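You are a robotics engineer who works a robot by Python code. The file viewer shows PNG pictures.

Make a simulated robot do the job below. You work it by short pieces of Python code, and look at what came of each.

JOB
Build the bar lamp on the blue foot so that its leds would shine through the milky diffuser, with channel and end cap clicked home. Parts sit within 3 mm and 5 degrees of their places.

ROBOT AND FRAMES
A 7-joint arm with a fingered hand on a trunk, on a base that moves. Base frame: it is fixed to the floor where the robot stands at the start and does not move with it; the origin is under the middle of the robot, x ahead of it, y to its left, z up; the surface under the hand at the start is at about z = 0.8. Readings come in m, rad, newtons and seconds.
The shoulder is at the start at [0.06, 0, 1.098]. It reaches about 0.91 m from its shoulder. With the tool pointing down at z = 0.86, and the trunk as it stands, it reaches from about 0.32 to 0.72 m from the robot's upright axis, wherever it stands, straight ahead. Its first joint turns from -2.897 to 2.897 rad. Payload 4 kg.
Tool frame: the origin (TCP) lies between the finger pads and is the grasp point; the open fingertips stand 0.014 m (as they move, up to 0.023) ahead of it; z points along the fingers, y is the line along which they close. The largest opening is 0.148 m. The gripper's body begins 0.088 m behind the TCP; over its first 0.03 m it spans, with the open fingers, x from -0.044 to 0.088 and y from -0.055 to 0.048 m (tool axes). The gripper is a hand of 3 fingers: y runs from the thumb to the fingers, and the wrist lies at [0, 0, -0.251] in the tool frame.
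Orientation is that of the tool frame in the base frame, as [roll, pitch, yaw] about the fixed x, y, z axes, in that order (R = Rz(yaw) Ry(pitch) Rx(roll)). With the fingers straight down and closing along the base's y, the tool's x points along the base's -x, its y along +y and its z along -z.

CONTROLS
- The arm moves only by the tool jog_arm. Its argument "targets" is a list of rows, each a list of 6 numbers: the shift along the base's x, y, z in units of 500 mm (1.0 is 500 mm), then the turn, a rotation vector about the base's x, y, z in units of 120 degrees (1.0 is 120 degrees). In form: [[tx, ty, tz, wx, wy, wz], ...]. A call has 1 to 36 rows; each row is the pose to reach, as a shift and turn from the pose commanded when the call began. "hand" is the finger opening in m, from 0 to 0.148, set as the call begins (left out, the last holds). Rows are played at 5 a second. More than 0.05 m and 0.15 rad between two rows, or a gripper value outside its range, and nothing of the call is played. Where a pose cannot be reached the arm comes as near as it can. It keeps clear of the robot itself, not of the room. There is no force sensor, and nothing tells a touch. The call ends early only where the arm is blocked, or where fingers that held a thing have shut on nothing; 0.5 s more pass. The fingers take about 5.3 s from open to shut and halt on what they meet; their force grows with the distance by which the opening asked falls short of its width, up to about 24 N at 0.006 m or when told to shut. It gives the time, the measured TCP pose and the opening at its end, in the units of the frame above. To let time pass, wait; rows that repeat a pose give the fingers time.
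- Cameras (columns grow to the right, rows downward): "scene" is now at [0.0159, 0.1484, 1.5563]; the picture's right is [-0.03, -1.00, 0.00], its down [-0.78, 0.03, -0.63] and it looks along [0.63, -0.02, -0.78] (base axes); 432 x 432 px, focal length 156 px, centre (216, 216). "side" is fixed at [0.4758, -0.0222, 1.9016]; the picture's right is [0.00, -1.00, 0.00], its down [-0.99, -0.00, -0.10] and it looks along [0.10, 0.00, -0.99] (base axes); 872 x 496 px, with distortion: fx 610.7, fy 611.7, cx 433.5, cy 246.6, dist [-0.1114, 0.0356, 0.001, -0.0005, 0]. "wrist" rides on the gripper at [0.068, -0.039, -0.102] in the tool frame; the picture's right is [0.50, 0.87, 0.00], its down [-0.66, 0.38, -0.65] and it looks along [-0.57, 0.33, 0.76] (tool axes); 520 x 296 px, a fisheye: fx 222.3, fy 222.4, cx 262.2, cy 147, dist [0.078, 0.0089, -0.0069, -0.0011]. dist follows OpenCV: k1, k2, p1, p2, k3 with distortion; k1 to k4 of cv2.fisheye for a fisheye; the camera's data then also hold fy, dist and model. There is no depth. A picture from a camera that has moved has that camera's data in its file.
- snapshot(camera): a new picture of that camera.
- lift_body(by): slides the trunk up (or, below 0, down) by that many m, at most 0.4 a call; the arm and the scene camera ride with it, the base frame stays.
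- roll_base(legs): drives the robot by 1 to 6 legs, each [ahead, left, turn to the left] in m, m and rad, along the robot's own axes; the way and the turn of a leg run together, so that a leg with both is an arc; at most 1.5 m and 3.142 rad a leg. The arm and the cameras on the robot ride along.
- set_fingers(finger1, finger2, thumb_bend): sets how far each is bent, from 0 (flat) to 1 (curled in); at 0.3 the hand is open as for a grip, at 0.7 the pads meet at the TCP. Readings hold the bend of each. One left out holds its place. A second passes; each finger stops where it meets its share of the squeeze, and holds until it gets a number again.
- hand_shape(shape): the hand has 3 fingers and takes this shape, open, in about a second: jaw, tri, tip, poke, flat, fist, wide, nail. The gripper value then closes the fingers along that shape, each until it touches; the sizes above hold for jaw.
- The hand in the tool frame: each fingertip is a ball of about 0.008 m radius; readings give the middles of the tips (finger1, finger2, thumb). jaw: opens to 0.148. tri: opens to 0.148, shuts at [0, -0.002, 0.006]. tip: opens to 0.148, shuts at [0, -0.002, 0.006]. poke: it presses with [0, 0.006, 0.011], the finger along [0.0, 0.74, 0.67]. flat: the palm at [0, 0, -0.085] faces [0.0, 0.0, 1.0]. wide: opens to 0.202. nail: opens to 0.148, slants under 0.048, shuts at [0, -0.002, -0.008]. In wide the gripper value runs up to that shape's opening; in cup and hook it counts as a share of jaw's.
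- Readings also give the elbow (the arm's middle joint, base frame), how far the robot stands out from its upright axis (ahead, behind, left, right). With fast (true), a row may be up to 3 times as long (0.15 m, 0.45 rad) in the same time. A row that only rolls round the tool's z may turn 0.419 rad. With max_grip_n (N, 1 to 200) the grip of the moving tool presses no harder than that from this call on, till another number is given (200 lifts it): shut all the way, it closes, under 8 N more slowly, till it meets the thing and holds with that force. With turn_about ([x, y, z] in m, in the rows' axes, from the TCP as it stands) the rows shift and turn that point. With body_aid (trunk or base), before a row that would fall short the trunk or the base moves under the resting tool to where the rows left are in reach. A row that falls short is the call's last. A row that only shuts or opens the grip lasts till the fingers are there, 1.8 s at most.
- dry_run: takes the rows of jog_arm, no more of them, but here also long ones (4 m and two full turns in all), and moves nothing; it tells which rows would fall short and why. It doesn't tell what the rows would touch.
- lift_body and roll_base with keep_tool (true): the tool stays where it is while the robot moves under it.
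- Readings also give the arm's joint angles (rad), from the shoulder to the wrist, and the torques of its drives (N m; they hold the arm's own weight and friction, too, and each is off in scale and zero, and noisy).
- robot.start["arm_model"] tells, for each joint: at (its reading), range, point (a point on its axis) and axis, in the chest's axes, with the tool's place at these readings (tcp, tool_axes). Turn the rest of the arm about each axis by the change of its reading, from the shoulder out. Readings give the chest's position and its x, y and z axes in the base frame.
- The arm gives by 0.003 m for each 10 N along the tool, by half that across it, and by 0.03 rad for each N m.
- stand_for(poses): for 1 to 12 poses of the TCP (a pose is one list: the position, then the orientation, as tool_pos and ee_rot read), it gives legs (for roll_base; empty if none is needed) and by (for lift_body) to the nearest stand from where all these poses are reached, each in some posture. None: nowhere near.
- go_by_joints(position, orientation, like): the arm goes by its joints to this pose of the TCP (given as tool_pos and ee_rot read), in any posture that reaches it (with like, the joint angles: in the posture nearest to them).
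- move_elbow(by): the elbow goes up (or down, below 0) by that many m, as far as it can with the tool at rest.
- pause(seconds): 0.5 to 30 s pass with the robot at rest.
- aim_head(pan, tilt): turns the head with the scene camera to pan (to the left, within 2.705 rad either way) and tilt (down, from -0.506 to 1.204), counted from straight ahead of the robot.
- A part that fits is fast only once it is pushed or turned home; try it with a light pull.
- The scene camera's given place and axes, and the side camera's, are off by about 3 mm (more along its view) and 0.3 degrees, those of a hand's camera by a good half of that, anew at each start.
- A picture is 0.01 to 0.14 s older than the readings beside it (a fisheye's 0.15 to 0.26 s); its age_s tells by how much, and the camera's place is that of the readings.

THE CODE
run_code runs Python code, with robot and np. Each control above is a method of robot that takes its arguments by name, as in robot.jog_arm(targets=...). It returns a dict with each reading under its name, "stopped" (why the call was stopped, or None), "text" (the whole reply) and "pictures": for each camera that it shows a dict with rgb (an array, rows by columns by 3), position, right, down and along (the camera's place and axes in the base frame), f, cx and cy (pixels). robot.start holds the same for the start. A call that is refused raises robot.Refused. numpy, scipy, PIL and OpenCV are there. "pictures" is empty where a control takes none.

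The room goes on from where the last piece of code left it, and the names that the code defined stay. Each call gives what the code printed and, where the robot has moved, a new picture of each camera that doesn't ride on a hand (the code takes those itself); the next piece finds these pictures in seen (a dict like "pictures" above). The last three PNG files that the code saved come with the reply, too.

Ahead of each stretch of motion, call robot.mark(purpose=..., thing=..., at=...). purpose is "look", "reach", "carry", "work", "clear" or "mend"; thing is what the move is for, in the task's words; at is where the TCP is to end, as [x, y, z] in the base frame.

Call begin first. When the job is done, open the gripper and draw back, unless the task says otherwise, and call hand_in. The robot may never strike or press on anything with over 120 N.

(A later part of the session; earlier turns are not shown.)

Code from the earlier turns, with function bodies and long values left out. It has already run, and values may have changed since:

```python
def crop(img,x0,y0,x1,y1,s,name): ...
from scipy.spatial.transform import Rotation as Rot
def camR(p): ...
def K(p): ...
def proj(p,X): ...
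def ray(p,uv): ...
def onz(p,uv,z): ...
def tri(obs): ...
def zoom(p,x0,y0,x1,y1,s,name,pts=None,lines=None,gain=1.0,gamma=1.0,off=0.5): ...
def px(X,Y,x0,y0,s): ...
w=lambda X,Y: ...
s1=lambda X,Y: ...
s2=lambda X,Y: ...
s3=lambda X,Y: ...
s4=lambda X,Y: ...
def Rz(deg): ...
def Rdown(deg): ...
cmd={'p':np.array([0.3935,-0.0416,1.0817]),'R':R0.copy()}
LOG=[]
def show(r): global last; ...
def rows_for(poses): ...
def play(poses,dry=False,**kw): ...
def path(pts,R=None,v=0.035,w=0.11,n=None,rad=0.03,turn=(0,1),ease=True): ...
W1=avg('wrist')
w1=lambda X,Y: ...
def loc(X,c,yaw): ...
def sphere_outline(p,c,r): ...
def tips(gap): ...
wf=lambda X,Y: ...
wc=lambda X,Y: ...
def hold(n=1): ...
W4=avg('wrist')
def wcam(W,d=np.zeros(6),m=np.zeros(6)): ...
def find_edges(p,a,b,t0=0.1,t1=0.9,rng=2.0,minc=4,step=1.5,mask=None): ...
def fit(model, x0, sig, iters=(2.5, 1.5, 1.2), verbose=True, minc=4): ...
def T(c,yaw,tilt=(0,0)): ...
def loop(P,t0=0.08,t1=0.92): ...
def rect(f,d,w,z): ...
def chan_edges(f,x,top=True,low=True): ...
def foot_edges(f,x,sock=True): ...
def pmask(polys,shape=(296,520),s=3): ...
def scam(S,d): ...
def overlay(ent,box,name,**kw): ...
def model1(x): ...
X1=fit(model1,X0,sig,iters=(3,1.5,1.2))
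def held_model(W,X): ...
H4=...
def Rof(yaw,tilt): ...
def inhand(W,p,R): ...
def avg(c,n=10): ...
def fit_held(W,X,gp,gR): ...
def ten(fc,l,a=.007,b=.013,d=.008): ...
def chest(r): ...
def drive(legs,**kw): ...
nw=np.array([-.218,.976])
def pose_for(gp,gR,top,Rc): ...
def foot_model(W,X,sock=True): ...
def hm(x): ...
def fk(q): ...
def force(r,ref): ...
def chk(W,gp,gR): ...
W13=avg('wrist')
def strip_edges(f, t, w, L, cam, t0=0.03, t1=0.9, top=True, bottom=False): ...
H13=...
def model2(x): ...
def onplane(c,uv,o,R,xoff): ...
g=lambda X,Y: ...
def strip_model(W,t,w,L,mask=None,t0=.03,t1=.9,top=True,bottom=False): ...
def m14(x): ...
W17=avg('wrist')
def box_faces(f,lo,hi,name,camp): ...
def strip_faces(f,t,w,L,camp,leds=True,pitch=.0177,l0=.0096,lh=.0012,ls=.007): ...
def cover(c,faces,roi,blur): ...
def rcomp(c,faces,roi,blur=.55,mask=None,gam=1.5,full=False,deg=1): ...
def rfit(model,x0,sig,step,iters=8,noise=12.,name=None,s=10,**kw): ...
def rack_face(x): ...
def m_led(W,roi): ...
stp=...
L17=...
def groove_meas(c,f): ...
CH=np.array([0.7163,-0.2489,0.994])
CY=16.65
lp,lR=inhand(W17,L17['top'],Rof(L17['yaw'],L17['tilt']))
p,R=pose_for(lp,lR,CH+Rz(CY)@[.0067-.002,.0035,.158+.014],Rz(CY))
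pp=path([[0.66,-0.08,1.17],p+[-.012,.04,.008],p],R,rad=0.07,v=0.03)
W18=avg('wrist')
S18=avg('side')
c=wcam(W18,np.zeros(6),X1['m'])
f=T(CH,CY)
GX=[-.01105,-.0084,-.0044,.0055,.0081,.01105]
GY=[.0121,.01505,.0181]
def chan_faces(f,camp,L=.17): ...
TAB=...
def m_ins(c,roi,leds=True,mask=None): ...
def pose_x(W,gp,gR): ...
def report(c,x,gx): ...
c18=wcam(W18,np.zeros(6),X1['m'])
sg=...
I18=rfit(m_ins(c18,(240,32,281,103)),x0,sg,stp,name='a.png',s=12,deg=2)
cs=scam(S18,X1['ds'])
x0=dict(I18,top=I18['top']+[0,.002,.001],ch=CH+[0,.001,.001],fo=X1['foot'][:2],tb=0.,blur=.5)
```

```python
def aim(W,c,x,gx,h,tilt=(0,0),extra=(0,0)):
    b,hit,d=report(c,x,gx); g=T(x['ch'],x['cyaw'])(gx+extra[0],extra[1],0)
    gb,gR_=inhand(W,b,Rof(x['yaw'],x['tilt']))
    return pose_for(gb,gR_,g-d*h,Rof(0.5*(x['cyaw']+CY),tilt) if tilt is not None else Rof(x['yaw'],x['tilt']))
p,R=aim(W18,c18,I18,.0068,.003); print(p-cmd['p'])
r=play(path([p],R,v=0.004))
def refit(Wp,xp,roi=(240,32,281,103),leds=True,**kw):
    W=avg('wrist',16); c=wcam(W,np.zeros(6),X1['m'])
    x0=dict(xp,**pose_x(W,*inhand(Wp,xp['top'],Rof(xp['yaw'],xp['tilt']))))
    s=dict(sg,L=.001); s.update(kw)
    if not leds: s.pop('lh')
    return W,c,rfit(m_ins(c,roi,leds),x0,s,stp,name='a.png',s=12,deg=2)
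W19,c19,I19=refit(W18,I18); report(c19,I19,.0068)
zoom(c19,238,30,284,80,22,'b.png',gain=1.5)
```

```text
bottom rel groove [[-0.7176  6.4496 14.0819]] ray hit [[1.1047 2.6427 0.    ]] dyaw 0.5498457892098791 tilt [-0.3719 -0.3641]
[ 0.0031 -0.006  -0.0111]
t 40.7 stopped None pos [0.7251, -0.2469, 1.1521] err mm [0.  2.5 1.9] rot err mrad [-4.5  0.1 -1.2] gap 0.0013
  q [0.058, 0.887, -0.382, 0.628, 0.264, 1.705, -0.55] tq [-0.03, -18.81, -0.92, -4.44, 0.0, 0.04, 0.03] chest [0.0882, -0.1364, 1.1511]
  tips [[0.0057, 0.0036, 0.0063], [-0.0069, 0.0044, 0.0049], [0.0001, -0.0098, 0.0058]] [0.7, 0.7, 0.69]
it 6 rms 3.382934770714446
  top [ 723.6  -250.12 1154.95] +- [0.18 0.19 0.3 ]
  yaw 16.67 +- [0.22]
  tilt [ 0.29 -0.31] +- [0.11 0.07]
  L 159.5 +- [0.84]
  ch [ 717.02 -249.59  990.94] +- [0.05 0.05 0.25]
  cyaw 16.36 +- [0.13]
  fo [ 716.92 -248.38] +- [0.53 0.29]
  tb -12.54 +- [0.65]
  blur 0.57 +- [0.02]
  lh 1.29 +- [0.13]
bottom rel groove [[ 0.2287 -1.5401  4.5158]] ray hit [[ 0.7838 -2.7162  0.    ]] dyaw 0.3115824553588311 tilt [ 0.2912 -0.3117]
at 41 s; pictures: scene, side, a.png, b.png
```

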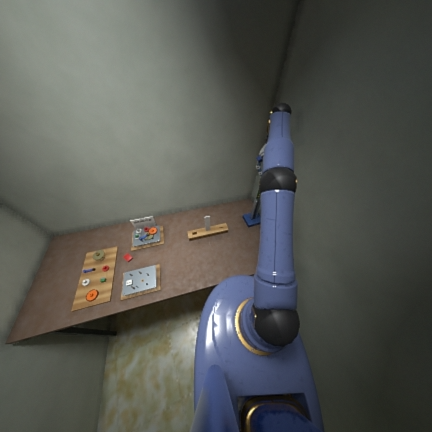

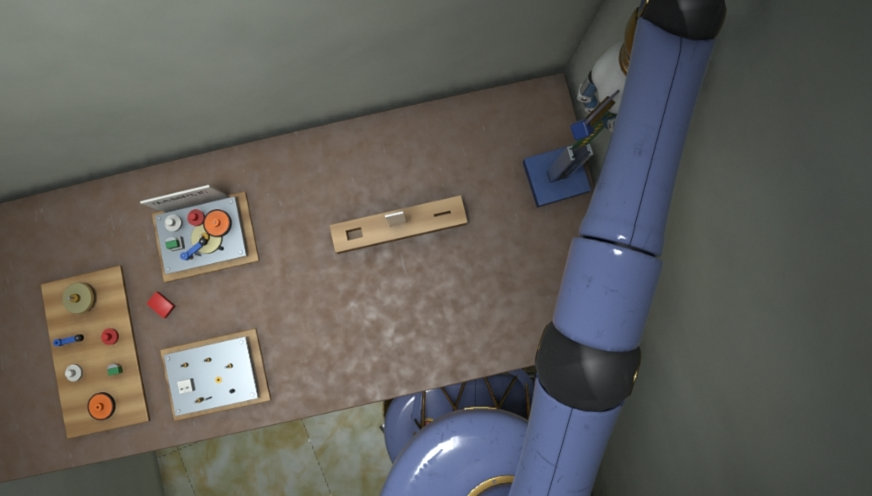

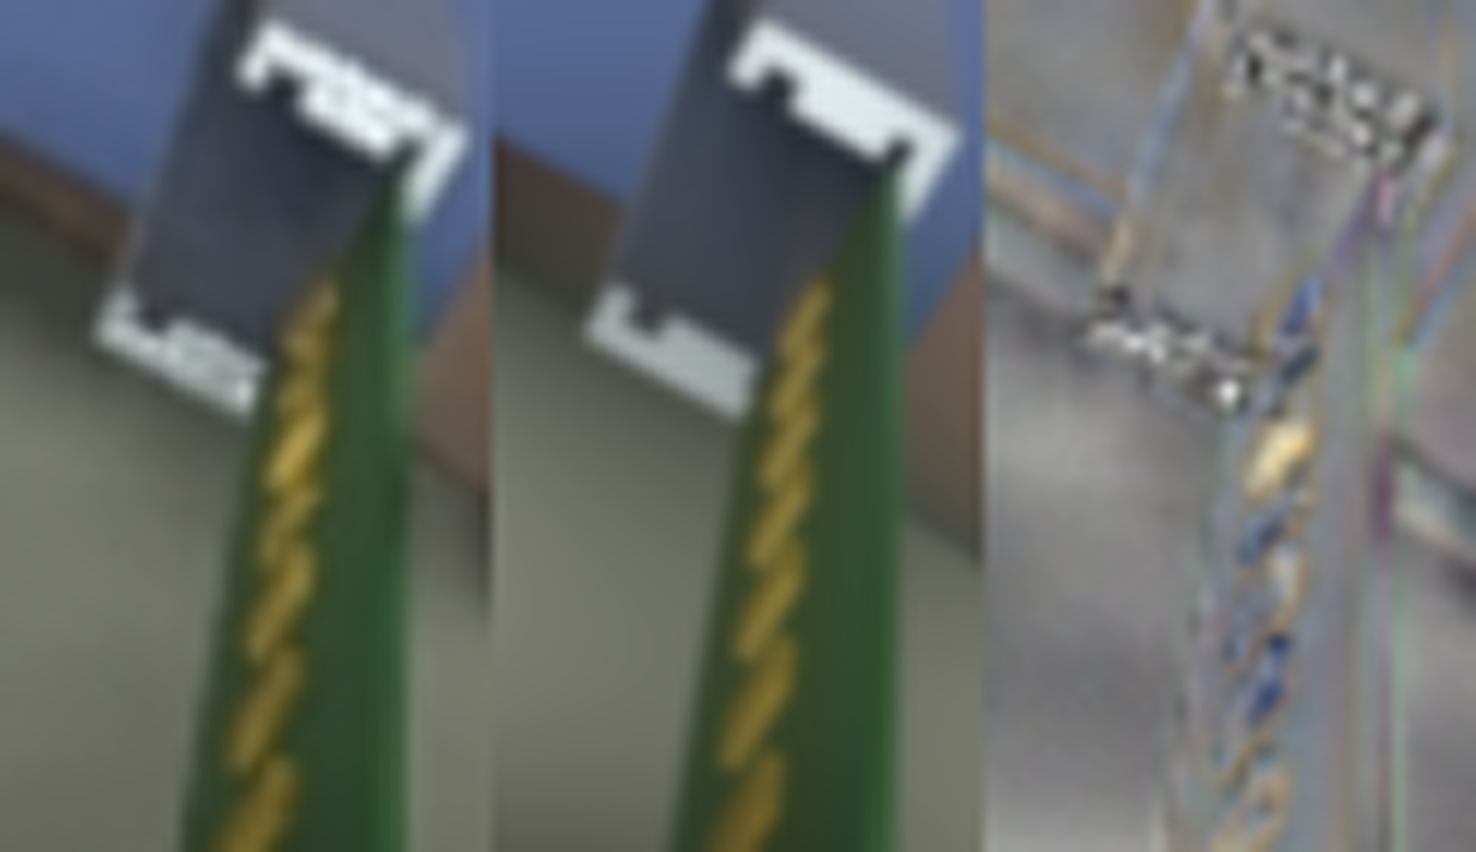

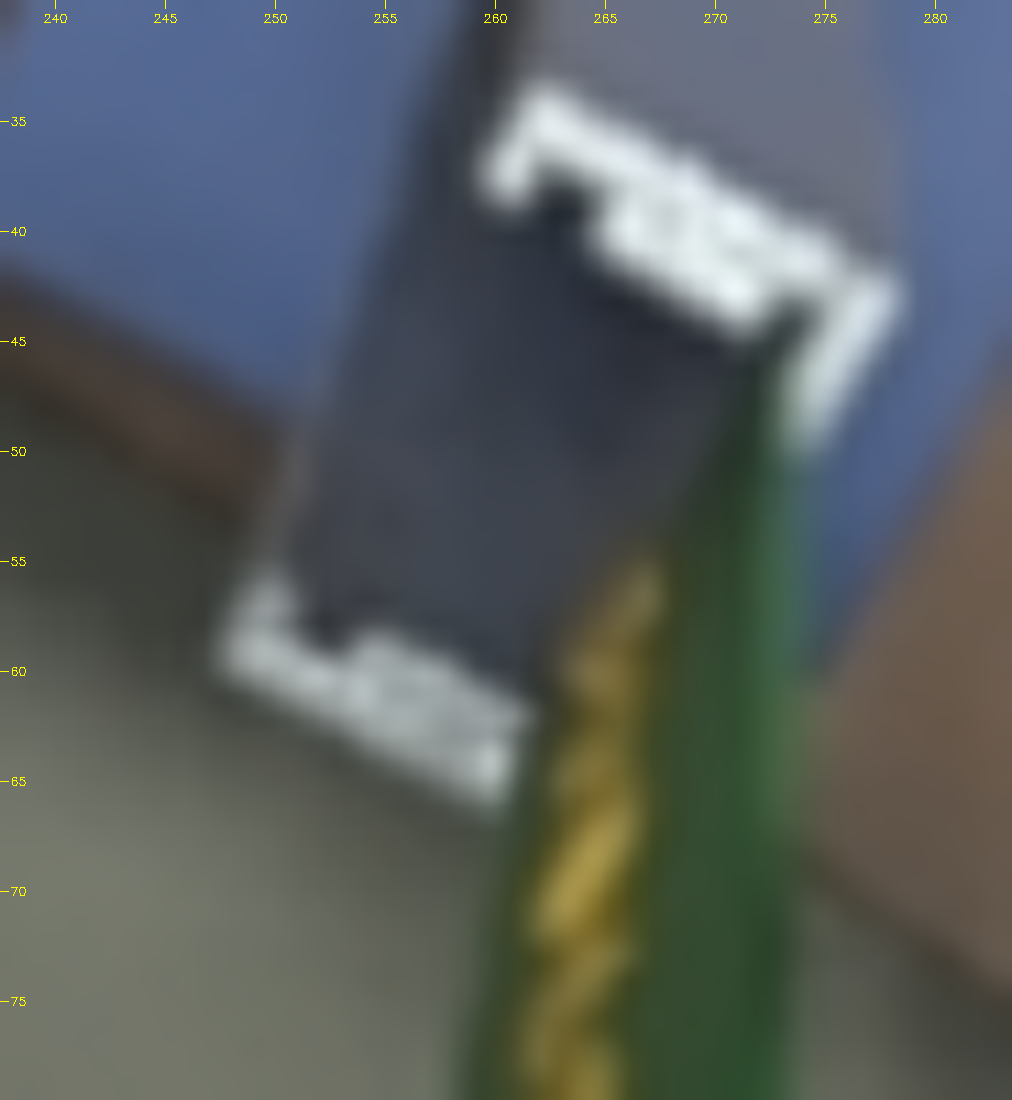

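```python
p,R=aim(W19,c19,I19,.0068,.002,tilt=None); print(p-cmd['p'])
r=play(path([p],R,n=3))
W20,c20,I20=refit(W19,I19); report(c20,I20,.0068)
zoom(c20,238,30,284,80,22,'b.png',gain=1.5)
```

```text
bottom rel groove [[ 0.2287 -1.5401  4.5158]] ray hit [[ 0.7838 -2.7162  0.    ]] dyaw 0.3115824553588311 tilt [ 0.2912 -0.3117]
[-0.001   0.0018 -0.0025]
t 41.5 stopped None pos [0.7237, -0.246, 1.1515] err mm [-0.3  1.6  3.8] rot err mrad [-4.9 -2.1 -2.2] gap 0.0014
  q [0.047, 0.869, -0.384, 0.663, 0.26, 1.686, -0.55] tq [0.24, -16.47, -1.0, -3.23, -0.1, -0.09, 0.0] chest [0.0876, -0.1363, 1.1518]
  tips [[0.0057, 0.0036, 0.0063], [-0.0055, 0.0039, 0.0054], [0.0001, -0.0098, 0.0058]] [0.7, 0.71, 0.69]
it 4 rms 3.1369237835288413
  top [ 722.67 -248.47 1152.34] +- [0.15 0.16 0.29]
  yaw 17.29 +- [0.19]
  tilt [ 0.02 -0.46] +- [0.09 0.06]
  L 159.38 +- [0.83]
  ch [ 716.7  -248.44  990.07] +- [0.07 0.06 0.31]
  cyaw 16.59 +- [0.14]
  fo [ 716.11 -247.03] +- [0.4  0.27]
  tb -13.67 +- [0.43]
  blur 0.6 +- [0.02]
  lh 1.22 +- [0.12]
bottom rel groove [[ 0.1843 -1.6767  2.902 ]] ray hit [[ 0.5432 -2.445   0.    ]] dyaw 0.6921211781171657 tilt [ 0.0153 -0.4572]
at 42 s; pictures: scene, side, a.png, b.png
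```

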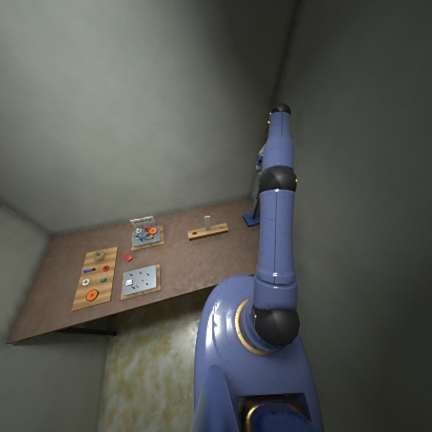

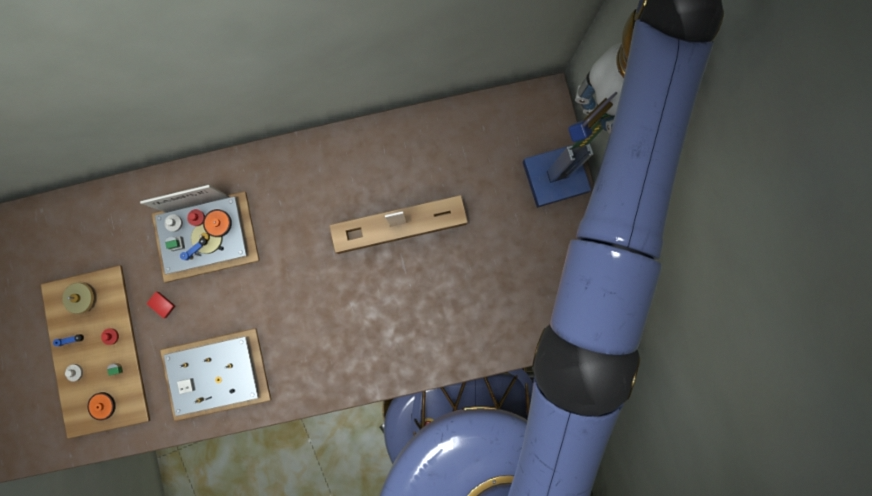

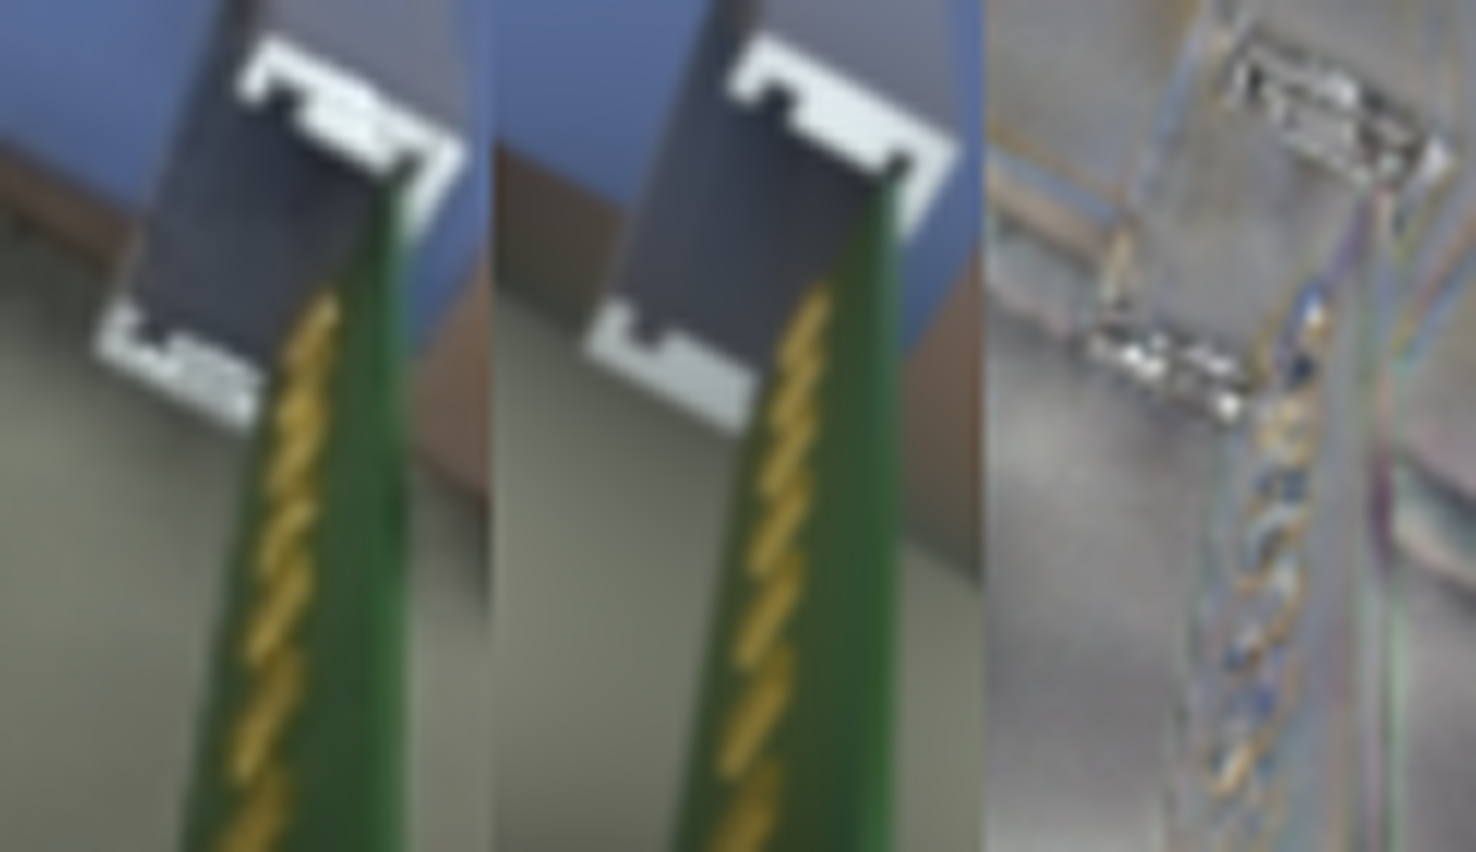

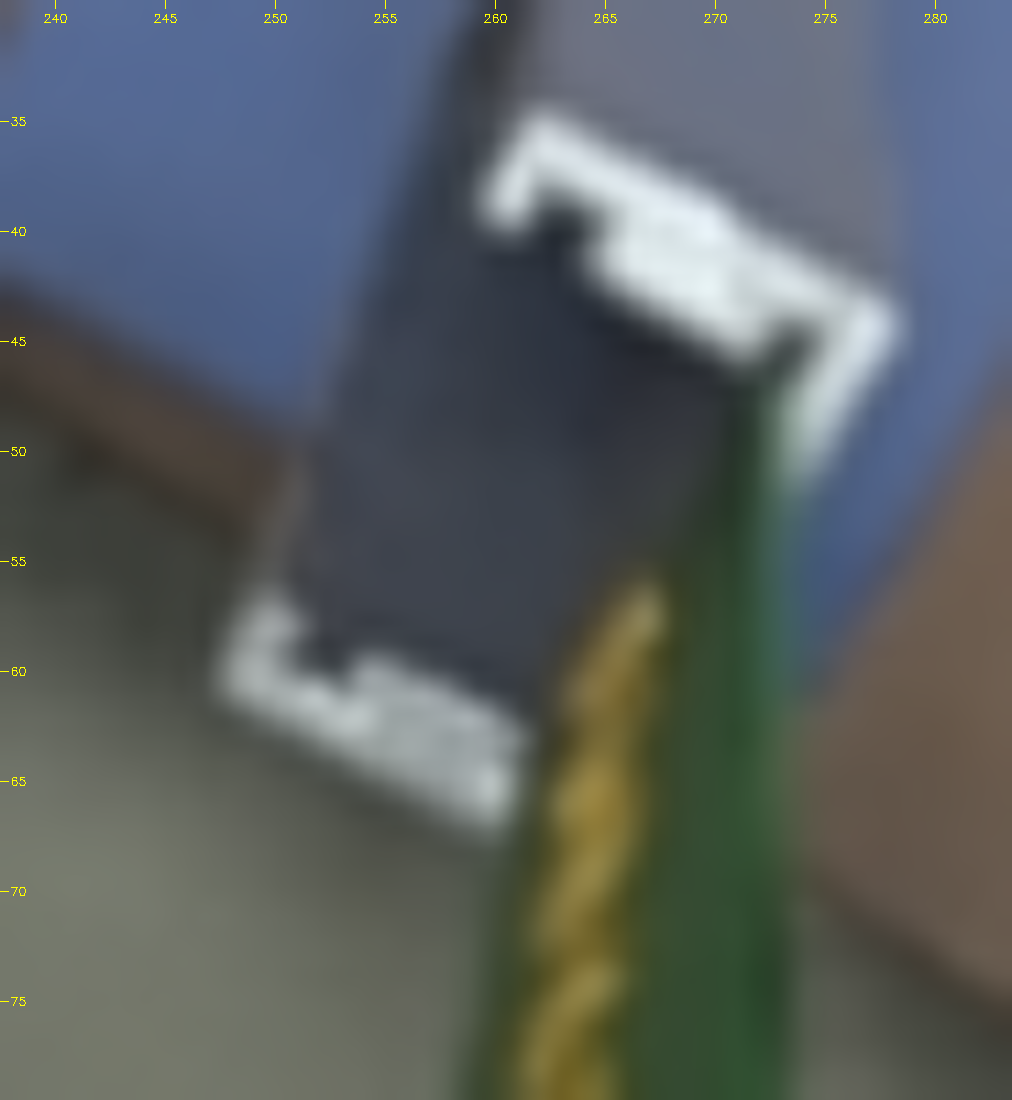

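```python
ref=[l[2] for l in LOG if l[2]['time']==39.4][0]
print(force(LOG[-2][2],ref),force(LOG[-1][2],ref))
p=cmd['p']+Rz(CY)@[-.0003,.0012,.0055]
robot.mark(purpose='mend',thing='led strip',at=list(p))
r=play(path([p],n=3)); print(force(r,ref))
W21,c21,I21=refit(W20,dict(I20,L=.163,ch=I20['ch']+[0,-.001,.003]),L=.003); report(c21,I21,.0068)
zoom(c21,238,30,284,80,22,'b.png',gain=1.5)
```

```text
[-0.0758  0.0584  2.8619] [-0.2667  0.6881  6.8552]
t 42.4 stopped None pos [0.7239, -0.2467, 1.1541] err mm [ 0.5 -0.2  0.9] rot err mrad [-5.7  0.8 -2.2] gap 0.0013
  q [0.051, 0.873, -0.382, 0.648, 0.26, 1.7, -0.548] tq [0.42, -19.63, -0.88, -5.64, 0.07, 0.19, 0.04] chest [0.0876, -0.1365, 1.1519]
  tips [[0.0057, 0.0036, 0.0063], [-0.0055, 0.0039, 0.0054], [0.0001, -0.0098, 0.0058]] [0.7, 0.71, 0.69]
[ 0.2406 -0.1756  0.5886]
it 7 rms 2.9536849995201275
  top [ 721.97 -247.28 1157.04] +- [0.17 0.19 0.24]
  yaw 17.33 +- [0.21]
  tilt [-0.25 -0.63] +- [0.11 0.07]
  L 160.32 +- [1.22]
  ch [ 716.7  -248.44  994.8 ] +- [0.05 0.05 0.23]
  cyaw 16.55 +- [0.14]
  fo [ 716.59 -247.14] +- [0.42 0.26]
  tb -18.6 +- [0.35]
  blur 0.59 +- [0.02]
  lh 1.36 +- [0.11]
bottom rel groove [[ 0.3589 -1.0609  1.9405]] ray hit [[ 0.6012 -1.5754  0.    ]] dyaw 0.7755820398723721 tilt [-0.2482 -0.6336]
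at 42 s; pictures: scene, side, a.png, b.png
```

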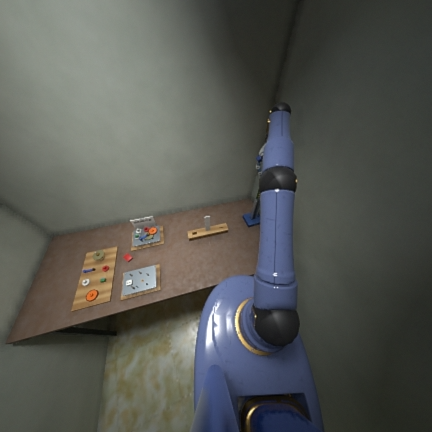

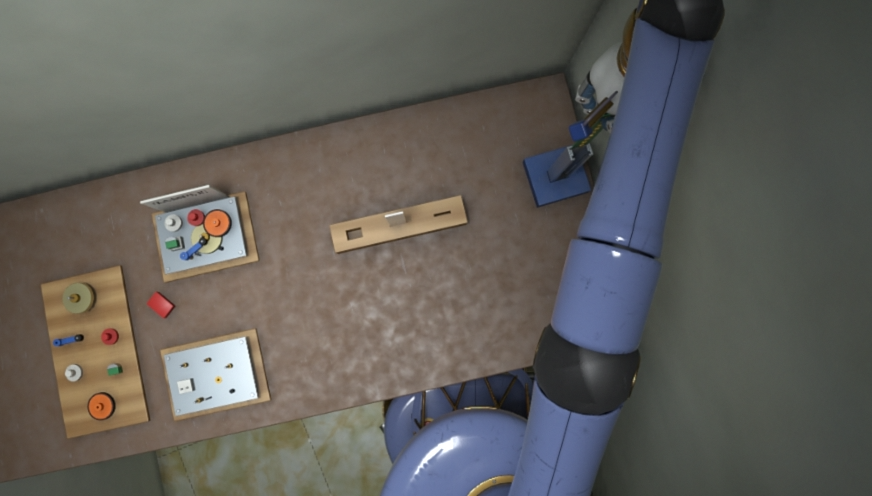

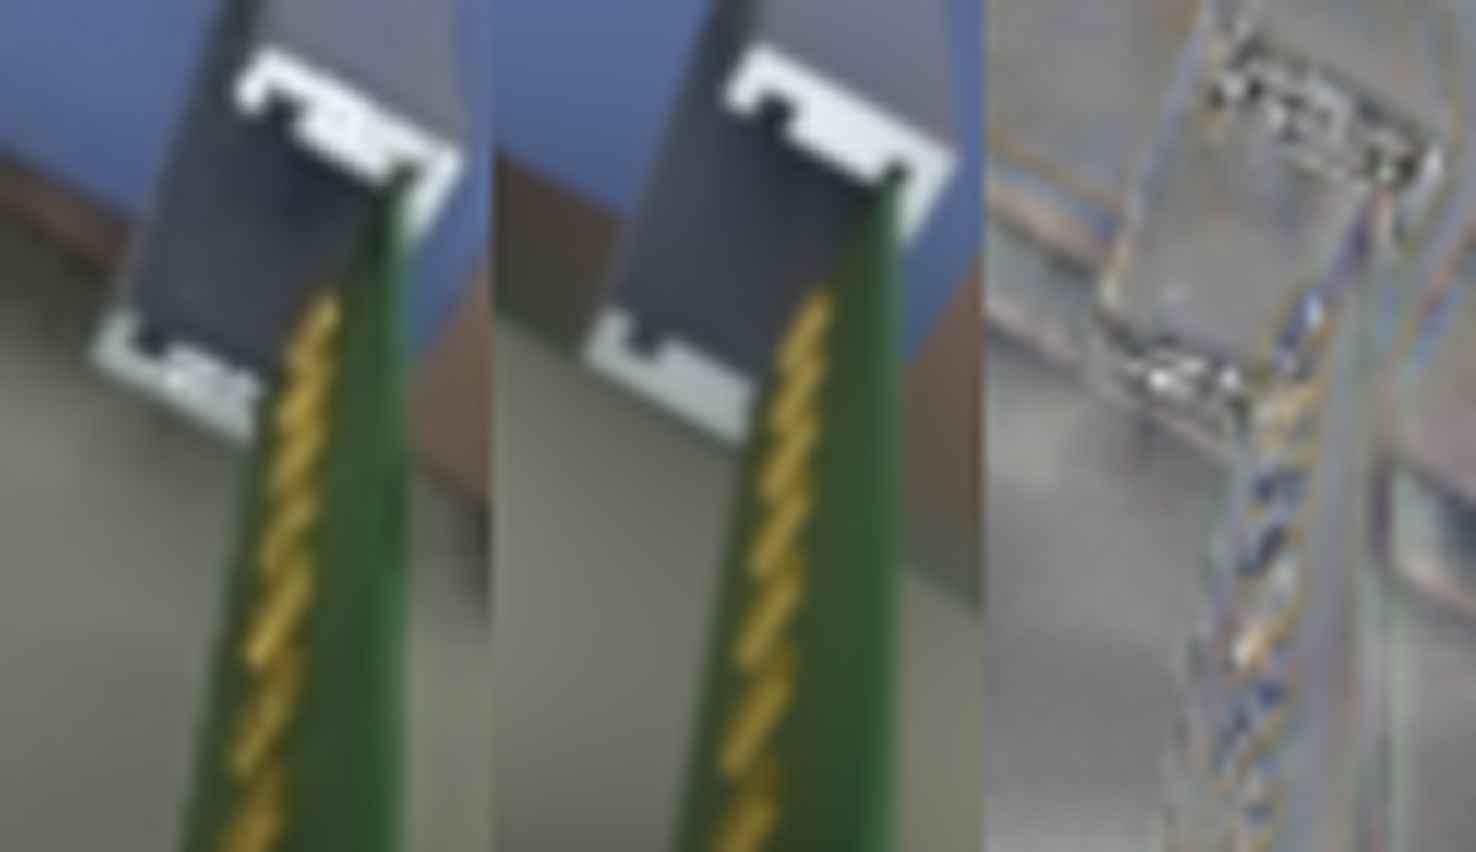

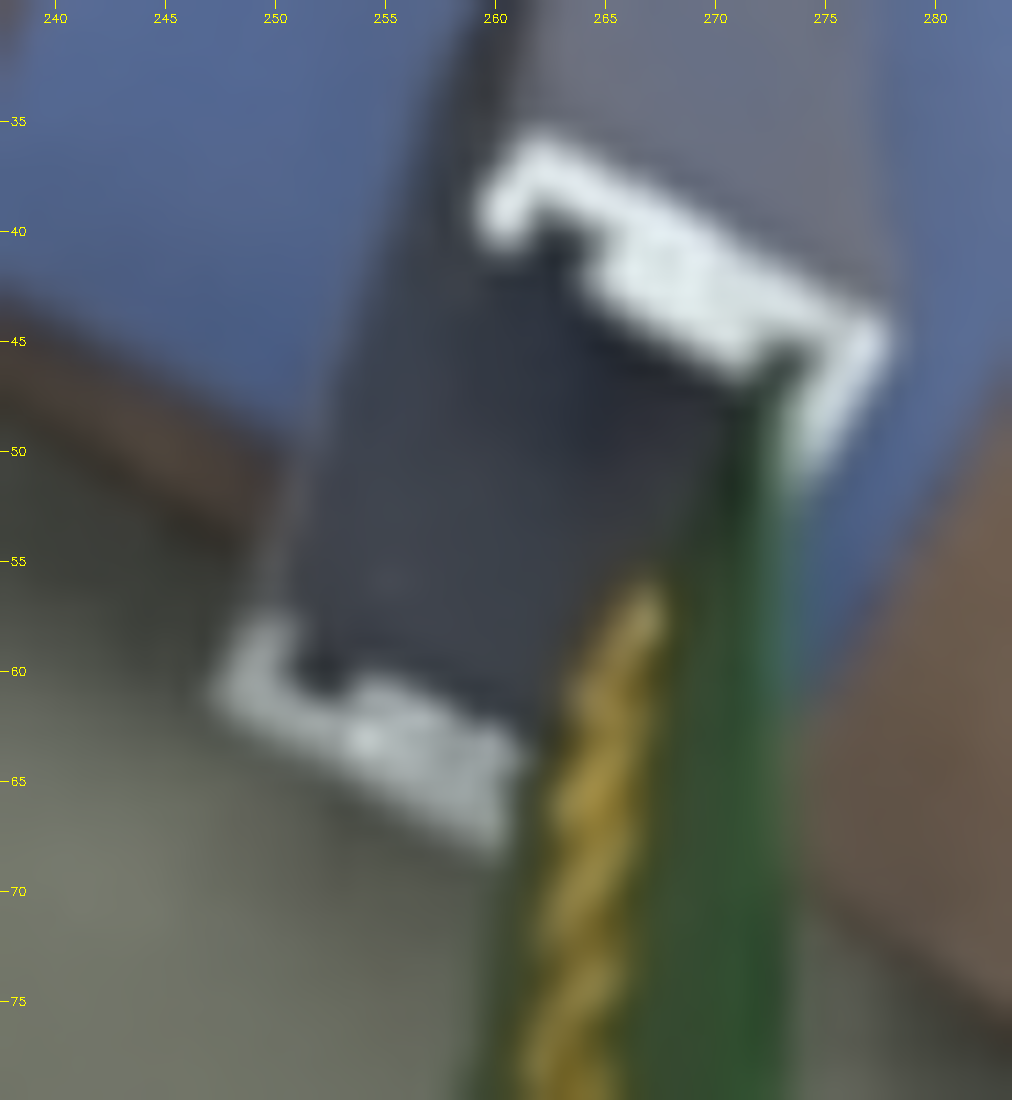

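```python
p=cmd['p']+Rz(CY)@[-.00055,.0015,0]
robot.mark(purpose='carry',thing='led strip',at=[p[0],p[1],1.012])
r=play(path([p],Rz(-.4)@cmd['R'],n=2)); print(force(r,ref))
W22,c22,I22=refit(W21,dict(I21,L=.162),L=.002); report(c22,I22,.0068)
zoom(c22,238,30,284,80,22,'b.png',gain=1.5)
S22=avg('side'); cs=scam(S22,X1['ds']); zoom(cs,560,125,605,170,22,'c.png',gain=1.5)
```

```text
t 43.0 stopped None pos [0.7222, -0.2449, 1.1533] err mm [-0.3  0.3  0.1] rot err mrad [-5.7  0.8  4.8] gap 0.0013
  q [0.044, 0.862, -0.384, 0.668, 0.258, 1.689, -0.548] tq [0.07, -20.17, -1.11, -5.36, 0.02, 0.16, 0.03] chest [0.0876, -0.1365, 1.152]
  tips [[0.0057, 0.0036, 0.0063], [-0.0055, 0.0039, 0.0054], [0.0001, -0.0098, 0.0058]] [0.7, 0.71, 0.69]
[ 0.206  -0.0817  0.1723]
it 4 rms 3.24096443907621
  top [ 721.35 -246.35 1156.67] +- [0.17 0.17 0.25]
  yaw 17.03 +- [0.21]
  tilt [-0.03 -0.48] +- [0.1  0.07]
  L 160.85 +- [1.36]
  ch [ 716.16 -248.2   993.28] +- [0.06 0.07 0.28]
  cyaw 16.07 +- [0.13]
  fo [ 715.61 -246.86] +- [0.38 0.26]
  tb -19.23 +- [0.35]
  blur 0.59 +- [0.02]
  lh 1.17 +- [0.12]
bottom rel groove [[0.0512 0.2793 2.5482]] ray hit [[ 0.3672 -0.392   0.    ]] dyaw 0.9585483685290264 tilt [-0.0286 -0.4823]
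at 43 s; pictures: scene, side, a.png, b.png, c.png
```

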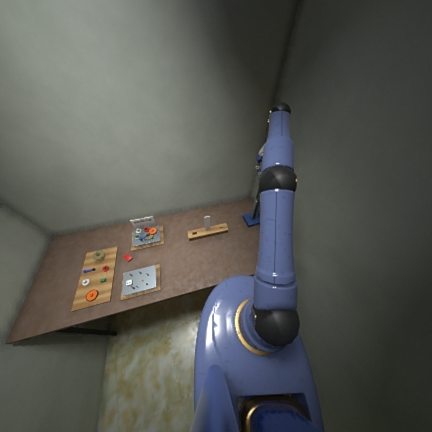

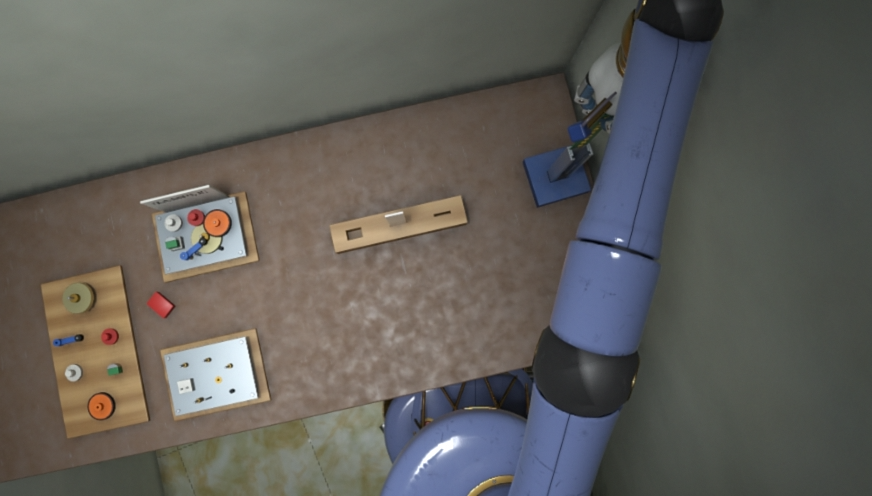

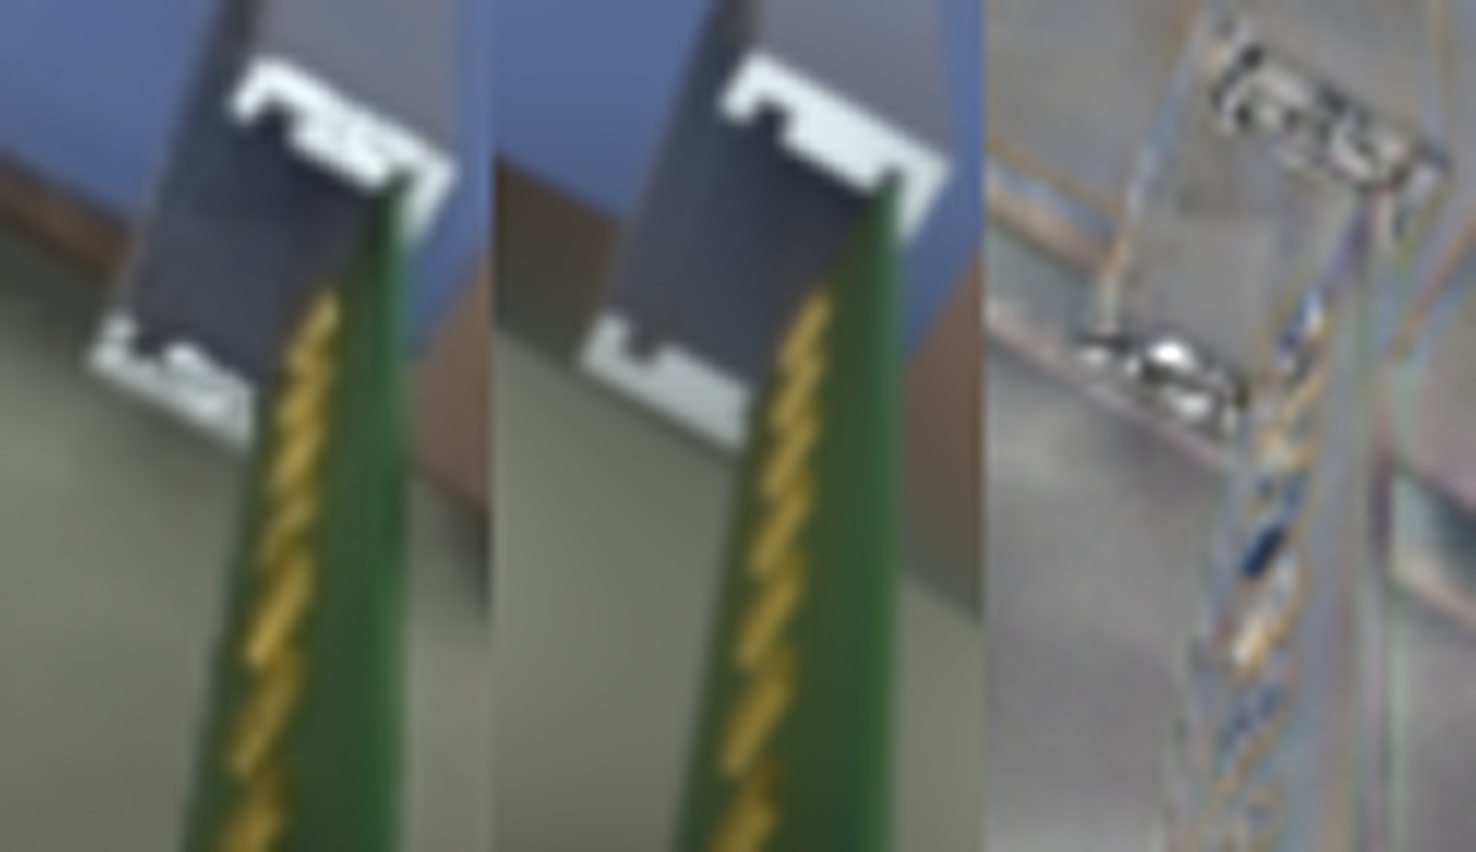

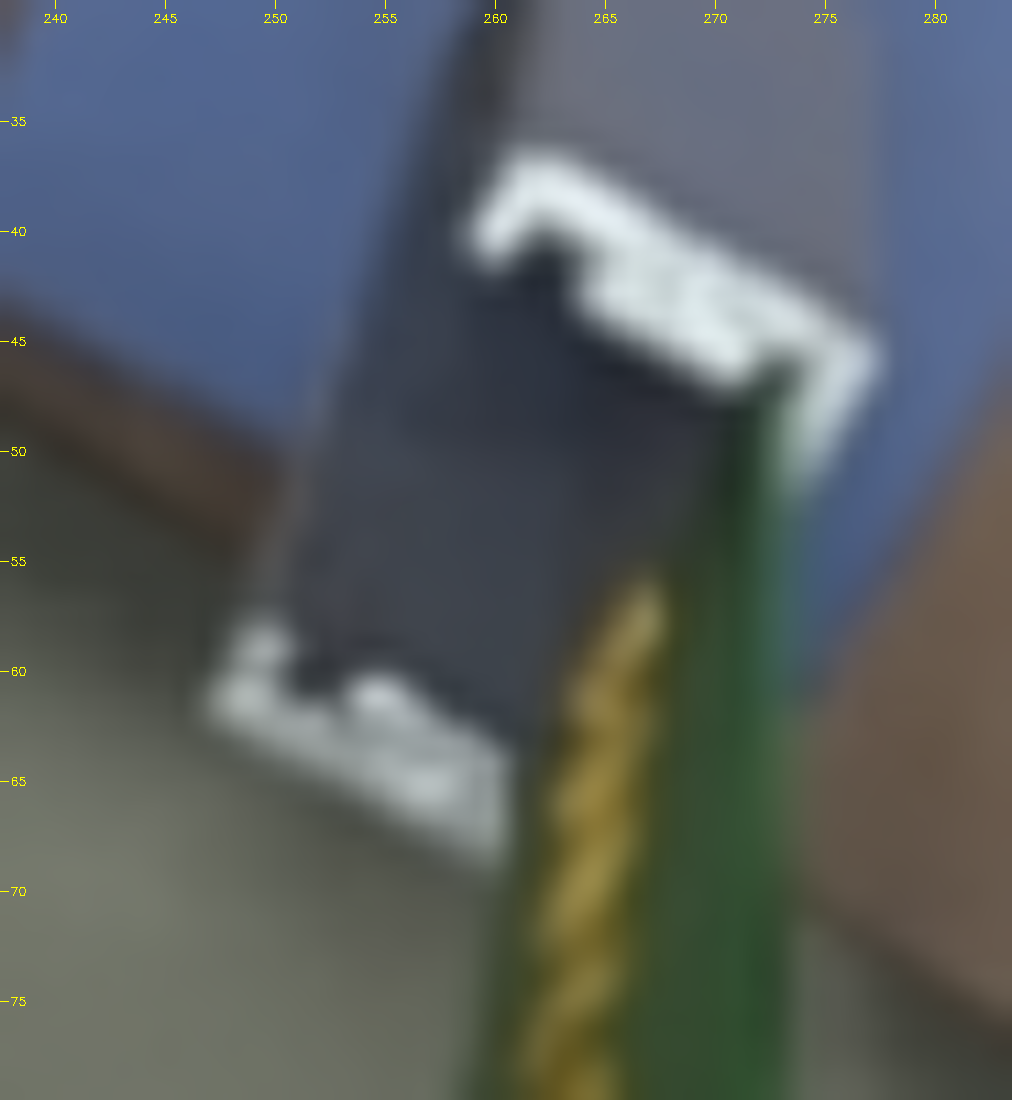

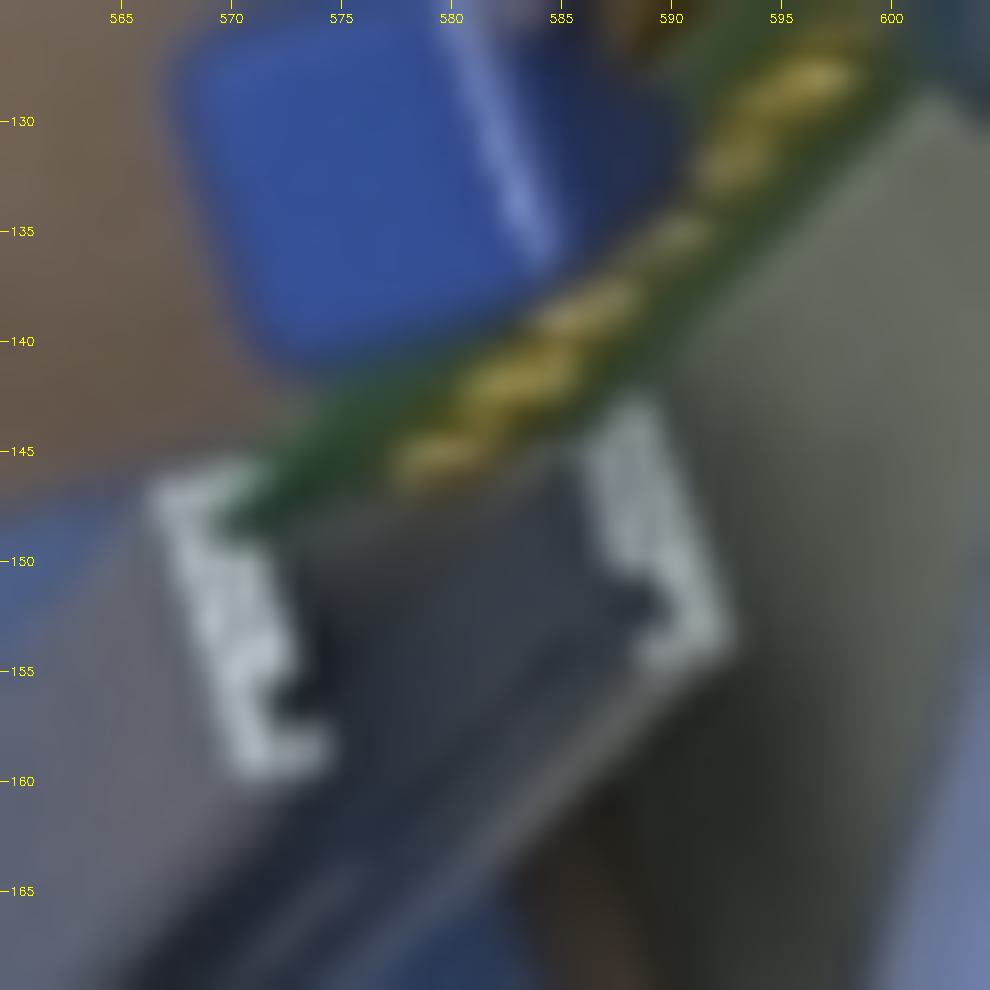

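```python
ref=last
p=cmd['p']+Rz(CY)@[-.0002,.0001,0]; R=Rz(-.7)@cmd['R']
r=play([(p,R),(p+[0,0,-.0005],R),(p+[0,0,-.0015],R),(p+[0,0,-.003],R),(p+[0,0,-.0042],R)]); print(force(r,ref))
W23=avg('wrist'); zoom(W23,238,30,284,80,22,'b.png',gain=1.5)
```

```text
t 44.3 stopped None pos [0.7215, -0.2447, 1.1524] err mm [-0.7  0.5  3.4] rot err mrad [1.3 1.7 2. ] gap 0.0013
  q [0.044, 0.859, -0.382, 0.682, 0.262, 1.681, -0.536] tq [-0.54, -16.68, -0.68, -3.64, 0.1, 0.1, 0.0] chest [0.0872, -0.1365, 1.1521]
  tips [[0.0057, 0.0036, 0.0063], [-0.0055, 0.0039, 0.0054], [0.0001, -0.0098, 0.0058]] [0.7, 0.71, 0.69]
[-0.0415 -0.3559  5.8915]
at 44 s; pictures: scene, side, b.png
```

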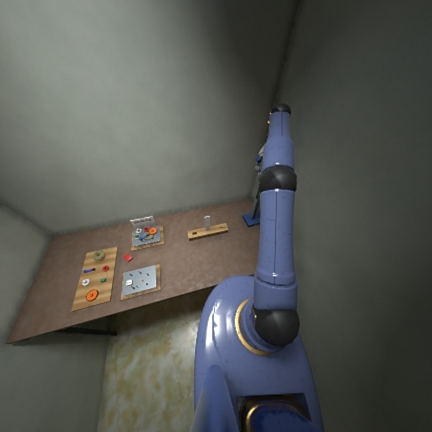

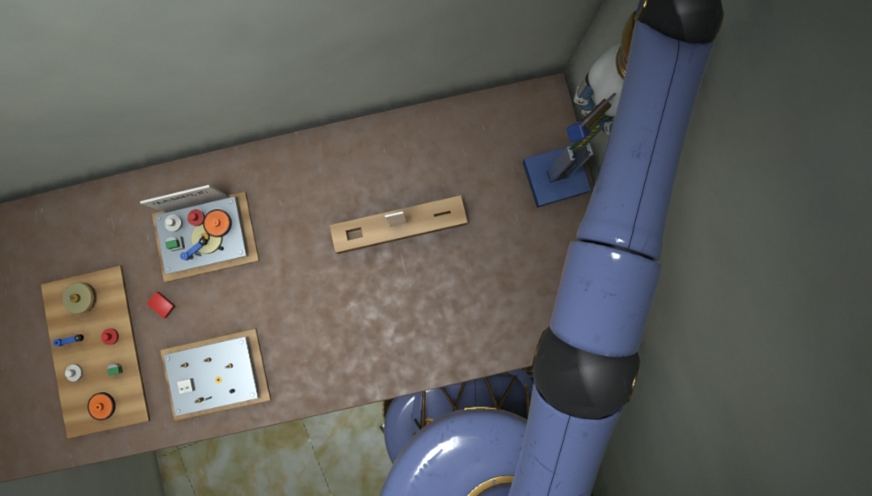

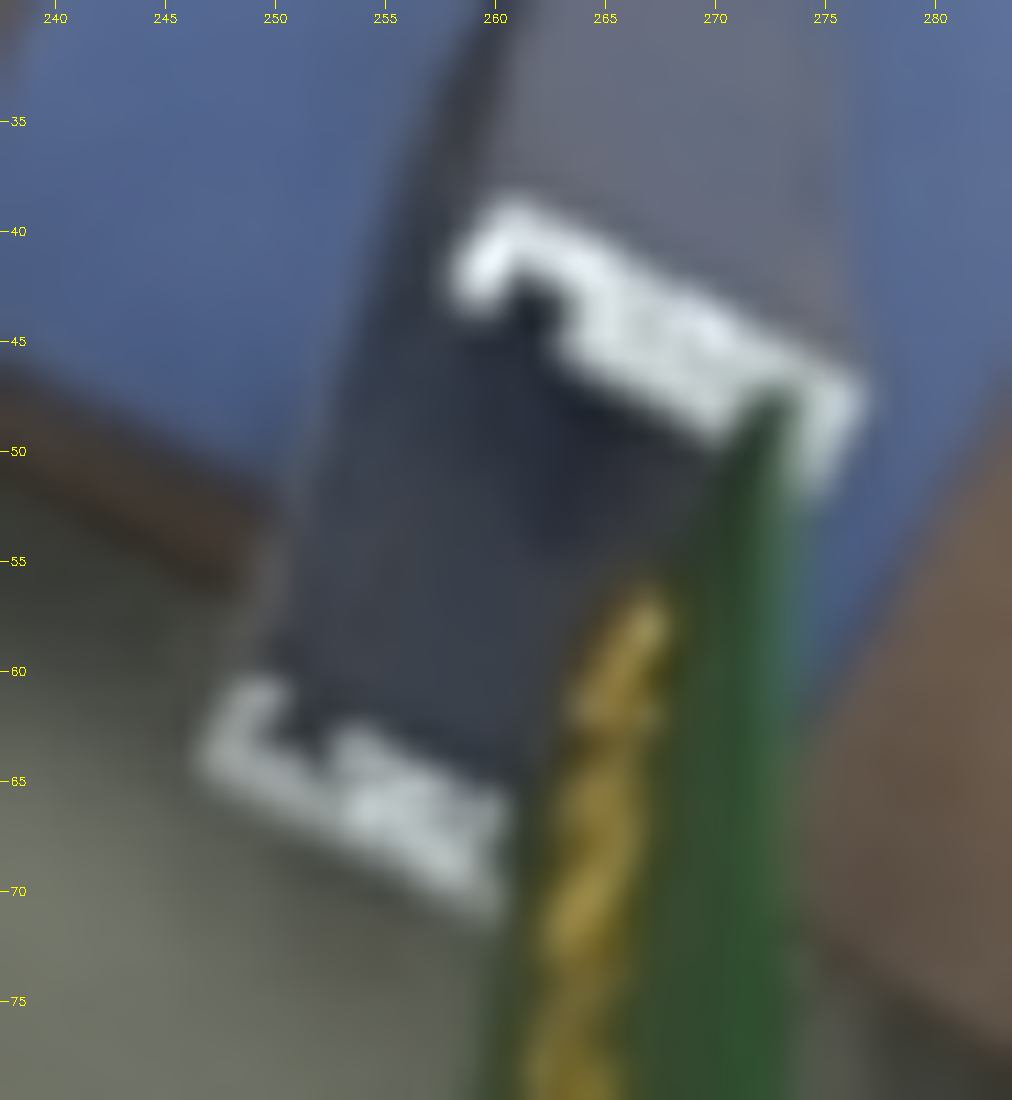

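```python
c23=wcam(W23,np.zeros(6),X1['m'])
x0=dict(I22,**pose_x(W23,*inhand(W22,I22['top'],Rof(I22['yaw'],I22['tilt'])))); x0['ch']=I22['ch']+[.0005,-.002,-.003]; x0['fo']=I22['fo']+[.001,-.003]; x0['tb']=-.008
I23=rfit(m_ins(c23,(240,32,281,103)),x0,sg,stp,name='a.png',s=12,deg=2); report(c23,I23,.0068)
def scene_edges(c,x):
    ff=T(x['foot'],CY); P=rect(ff,.0895,.0995,0); t=x['tc']; u=np.array([.976,.218,0]); v=np.array([-.218,.976,0]); u=Rz(x['ty'])@u; v=Rz(x['ty'])@v
    return [(P[0],P[1],.05,.9),(P[1],P[2],.2,.95),(P[2],P[3],.05,.8),(P[3],P[0],.65,.95),(t,t+v*.26,.02,.98),(t,t-u*.14,.02,.98),(t-u*.27,t-u*.4,.02,.98)]
Ws=[W18,W19,W20,W21,W22,W23]; Is=[I18,I19,I20,I21,I22,I23]
def mall(x): 
    out=[]
    for i,W in enumerate(Ws):
        c=wcam(W,x[f'd{i}'],X1['m']); out.append((c,scene_edges(c,x),None))
    return out
x0=dict(foot=np.array([.7165,-.249,.824]),tc=np.array([.9185,-.2715,.7995]),ty=0.); s=dict(foot=.002,tc=np.array([.003,.003,.001]),ty=.5)
for i,I in enumerate(Is): x0[f'd{i}']=np.r_[CH-I['ch'],0,0,0]; s[f'd{i}']=np.r_[[.003]*3,[.008]*3]
A=fit(mall,x0,s,iters=(2.5,1.5,1),verbose=False)
for i,(W,I) in enumerate(zip(Ws,Is)):
    d=A[f'd{i}']; p=W['cmd'][0]; c=wcam(W); print(i,np.round(d*1e3,1),'chan',np.round((p+d[:3]+Rot.from_rotvec(d[3:]).apply(I['ch']-p))*1e3,1),'cam read',np.round((W['position']-c['position'])*1e3,1),np.round(Rot.from_matrix(camR(W).T@camR(c)).as_rotvec()*1e3,1),'cmd rot',np.round(Rot.from_matrix(W['cmd'][1]@W18['cmd'][1].T).as_rotvec()*1e3,1))
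```

```text
it 2 rms 3.2050942028340605
  top [ 720.71 -246.03 1152.94] +- [0.17 0.19 0.28]
  yaw 16.18 +- [0.22]
  tilt [-0.2  -0.74] +- [0.1  0.07]
  L 160.63 +- [0.85]
  ch [ 717.01 -250.28  990.67] +- [0.05 0.06 0.21]
  cyaw 16.13 +- [0.14]
  fo [ 716.56 -249.8 ] +- [0.41 0.27]
  tb -8.83 +- [0.99]
  blur 0.58 +- [0.02]
  lh 1.15 +- [0.13]
bottom rel groove [[0.0006 2.4847 1.6628]] ray hit [[0.2041 2.042  0.    ]] dyaw 0.05047301123244807 tilt [-0.2024 -0.7362]
0 [-2.8  3.7  3.2  1.1 -3.8 -2.5] chan [ 715.7 -248.8  995.8] cam read [1.  0.8 0.5] [ 0.6  0.1 -2. ] cmd rot [0. 0. 0.]
1 [-1.1  0.9  3.6 -3.3 -1.7 -4.4] chan [ 716.2 -249.2  994.5] cam read [1.3 0.4 1.4] [-4.4 -0.3 -2.5] cmd rot [ 4.4  7.9 -6.3]
2 [-0.8 -0.4  5.4 -2.7 -2.3 -5.4] chan [ 716.2 -249.2  995.5] cam read [0.6 1.9 3.4] [-5.  -3.1 -2.8] cmd rot [ 4.4  7.9 -6.3]
3 [-0.8 -0.3  0.5 -3.1 -1.9 -5.1] chan [ 716.2 -249.2  995.3] cam read [-0.4 -0.3  1.1] [-5.5  0.  -2. ] cmd rot [ 4.4  7.9 -6.3]
4 [-0.6 -0.4  2.8 -2.8 -2.8  1.9] chan [ 716.  -249.1  996.1] cam read [ 1.1  0.1 -0.5] [-5.5 -0.8  4.6] cmd rot [  4.4   7.9 -13.3]
5 [-1.2  1.4  4.4  0.5 -2.4 -1.9] chan [ 716.2 -248.8  995. ] cam read [-0.   0.2  2.7] [-0.3  0.2  1.1] cmd rot [  4.5   7.9 -25.5]
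at 44 s; pictures: a.png
```

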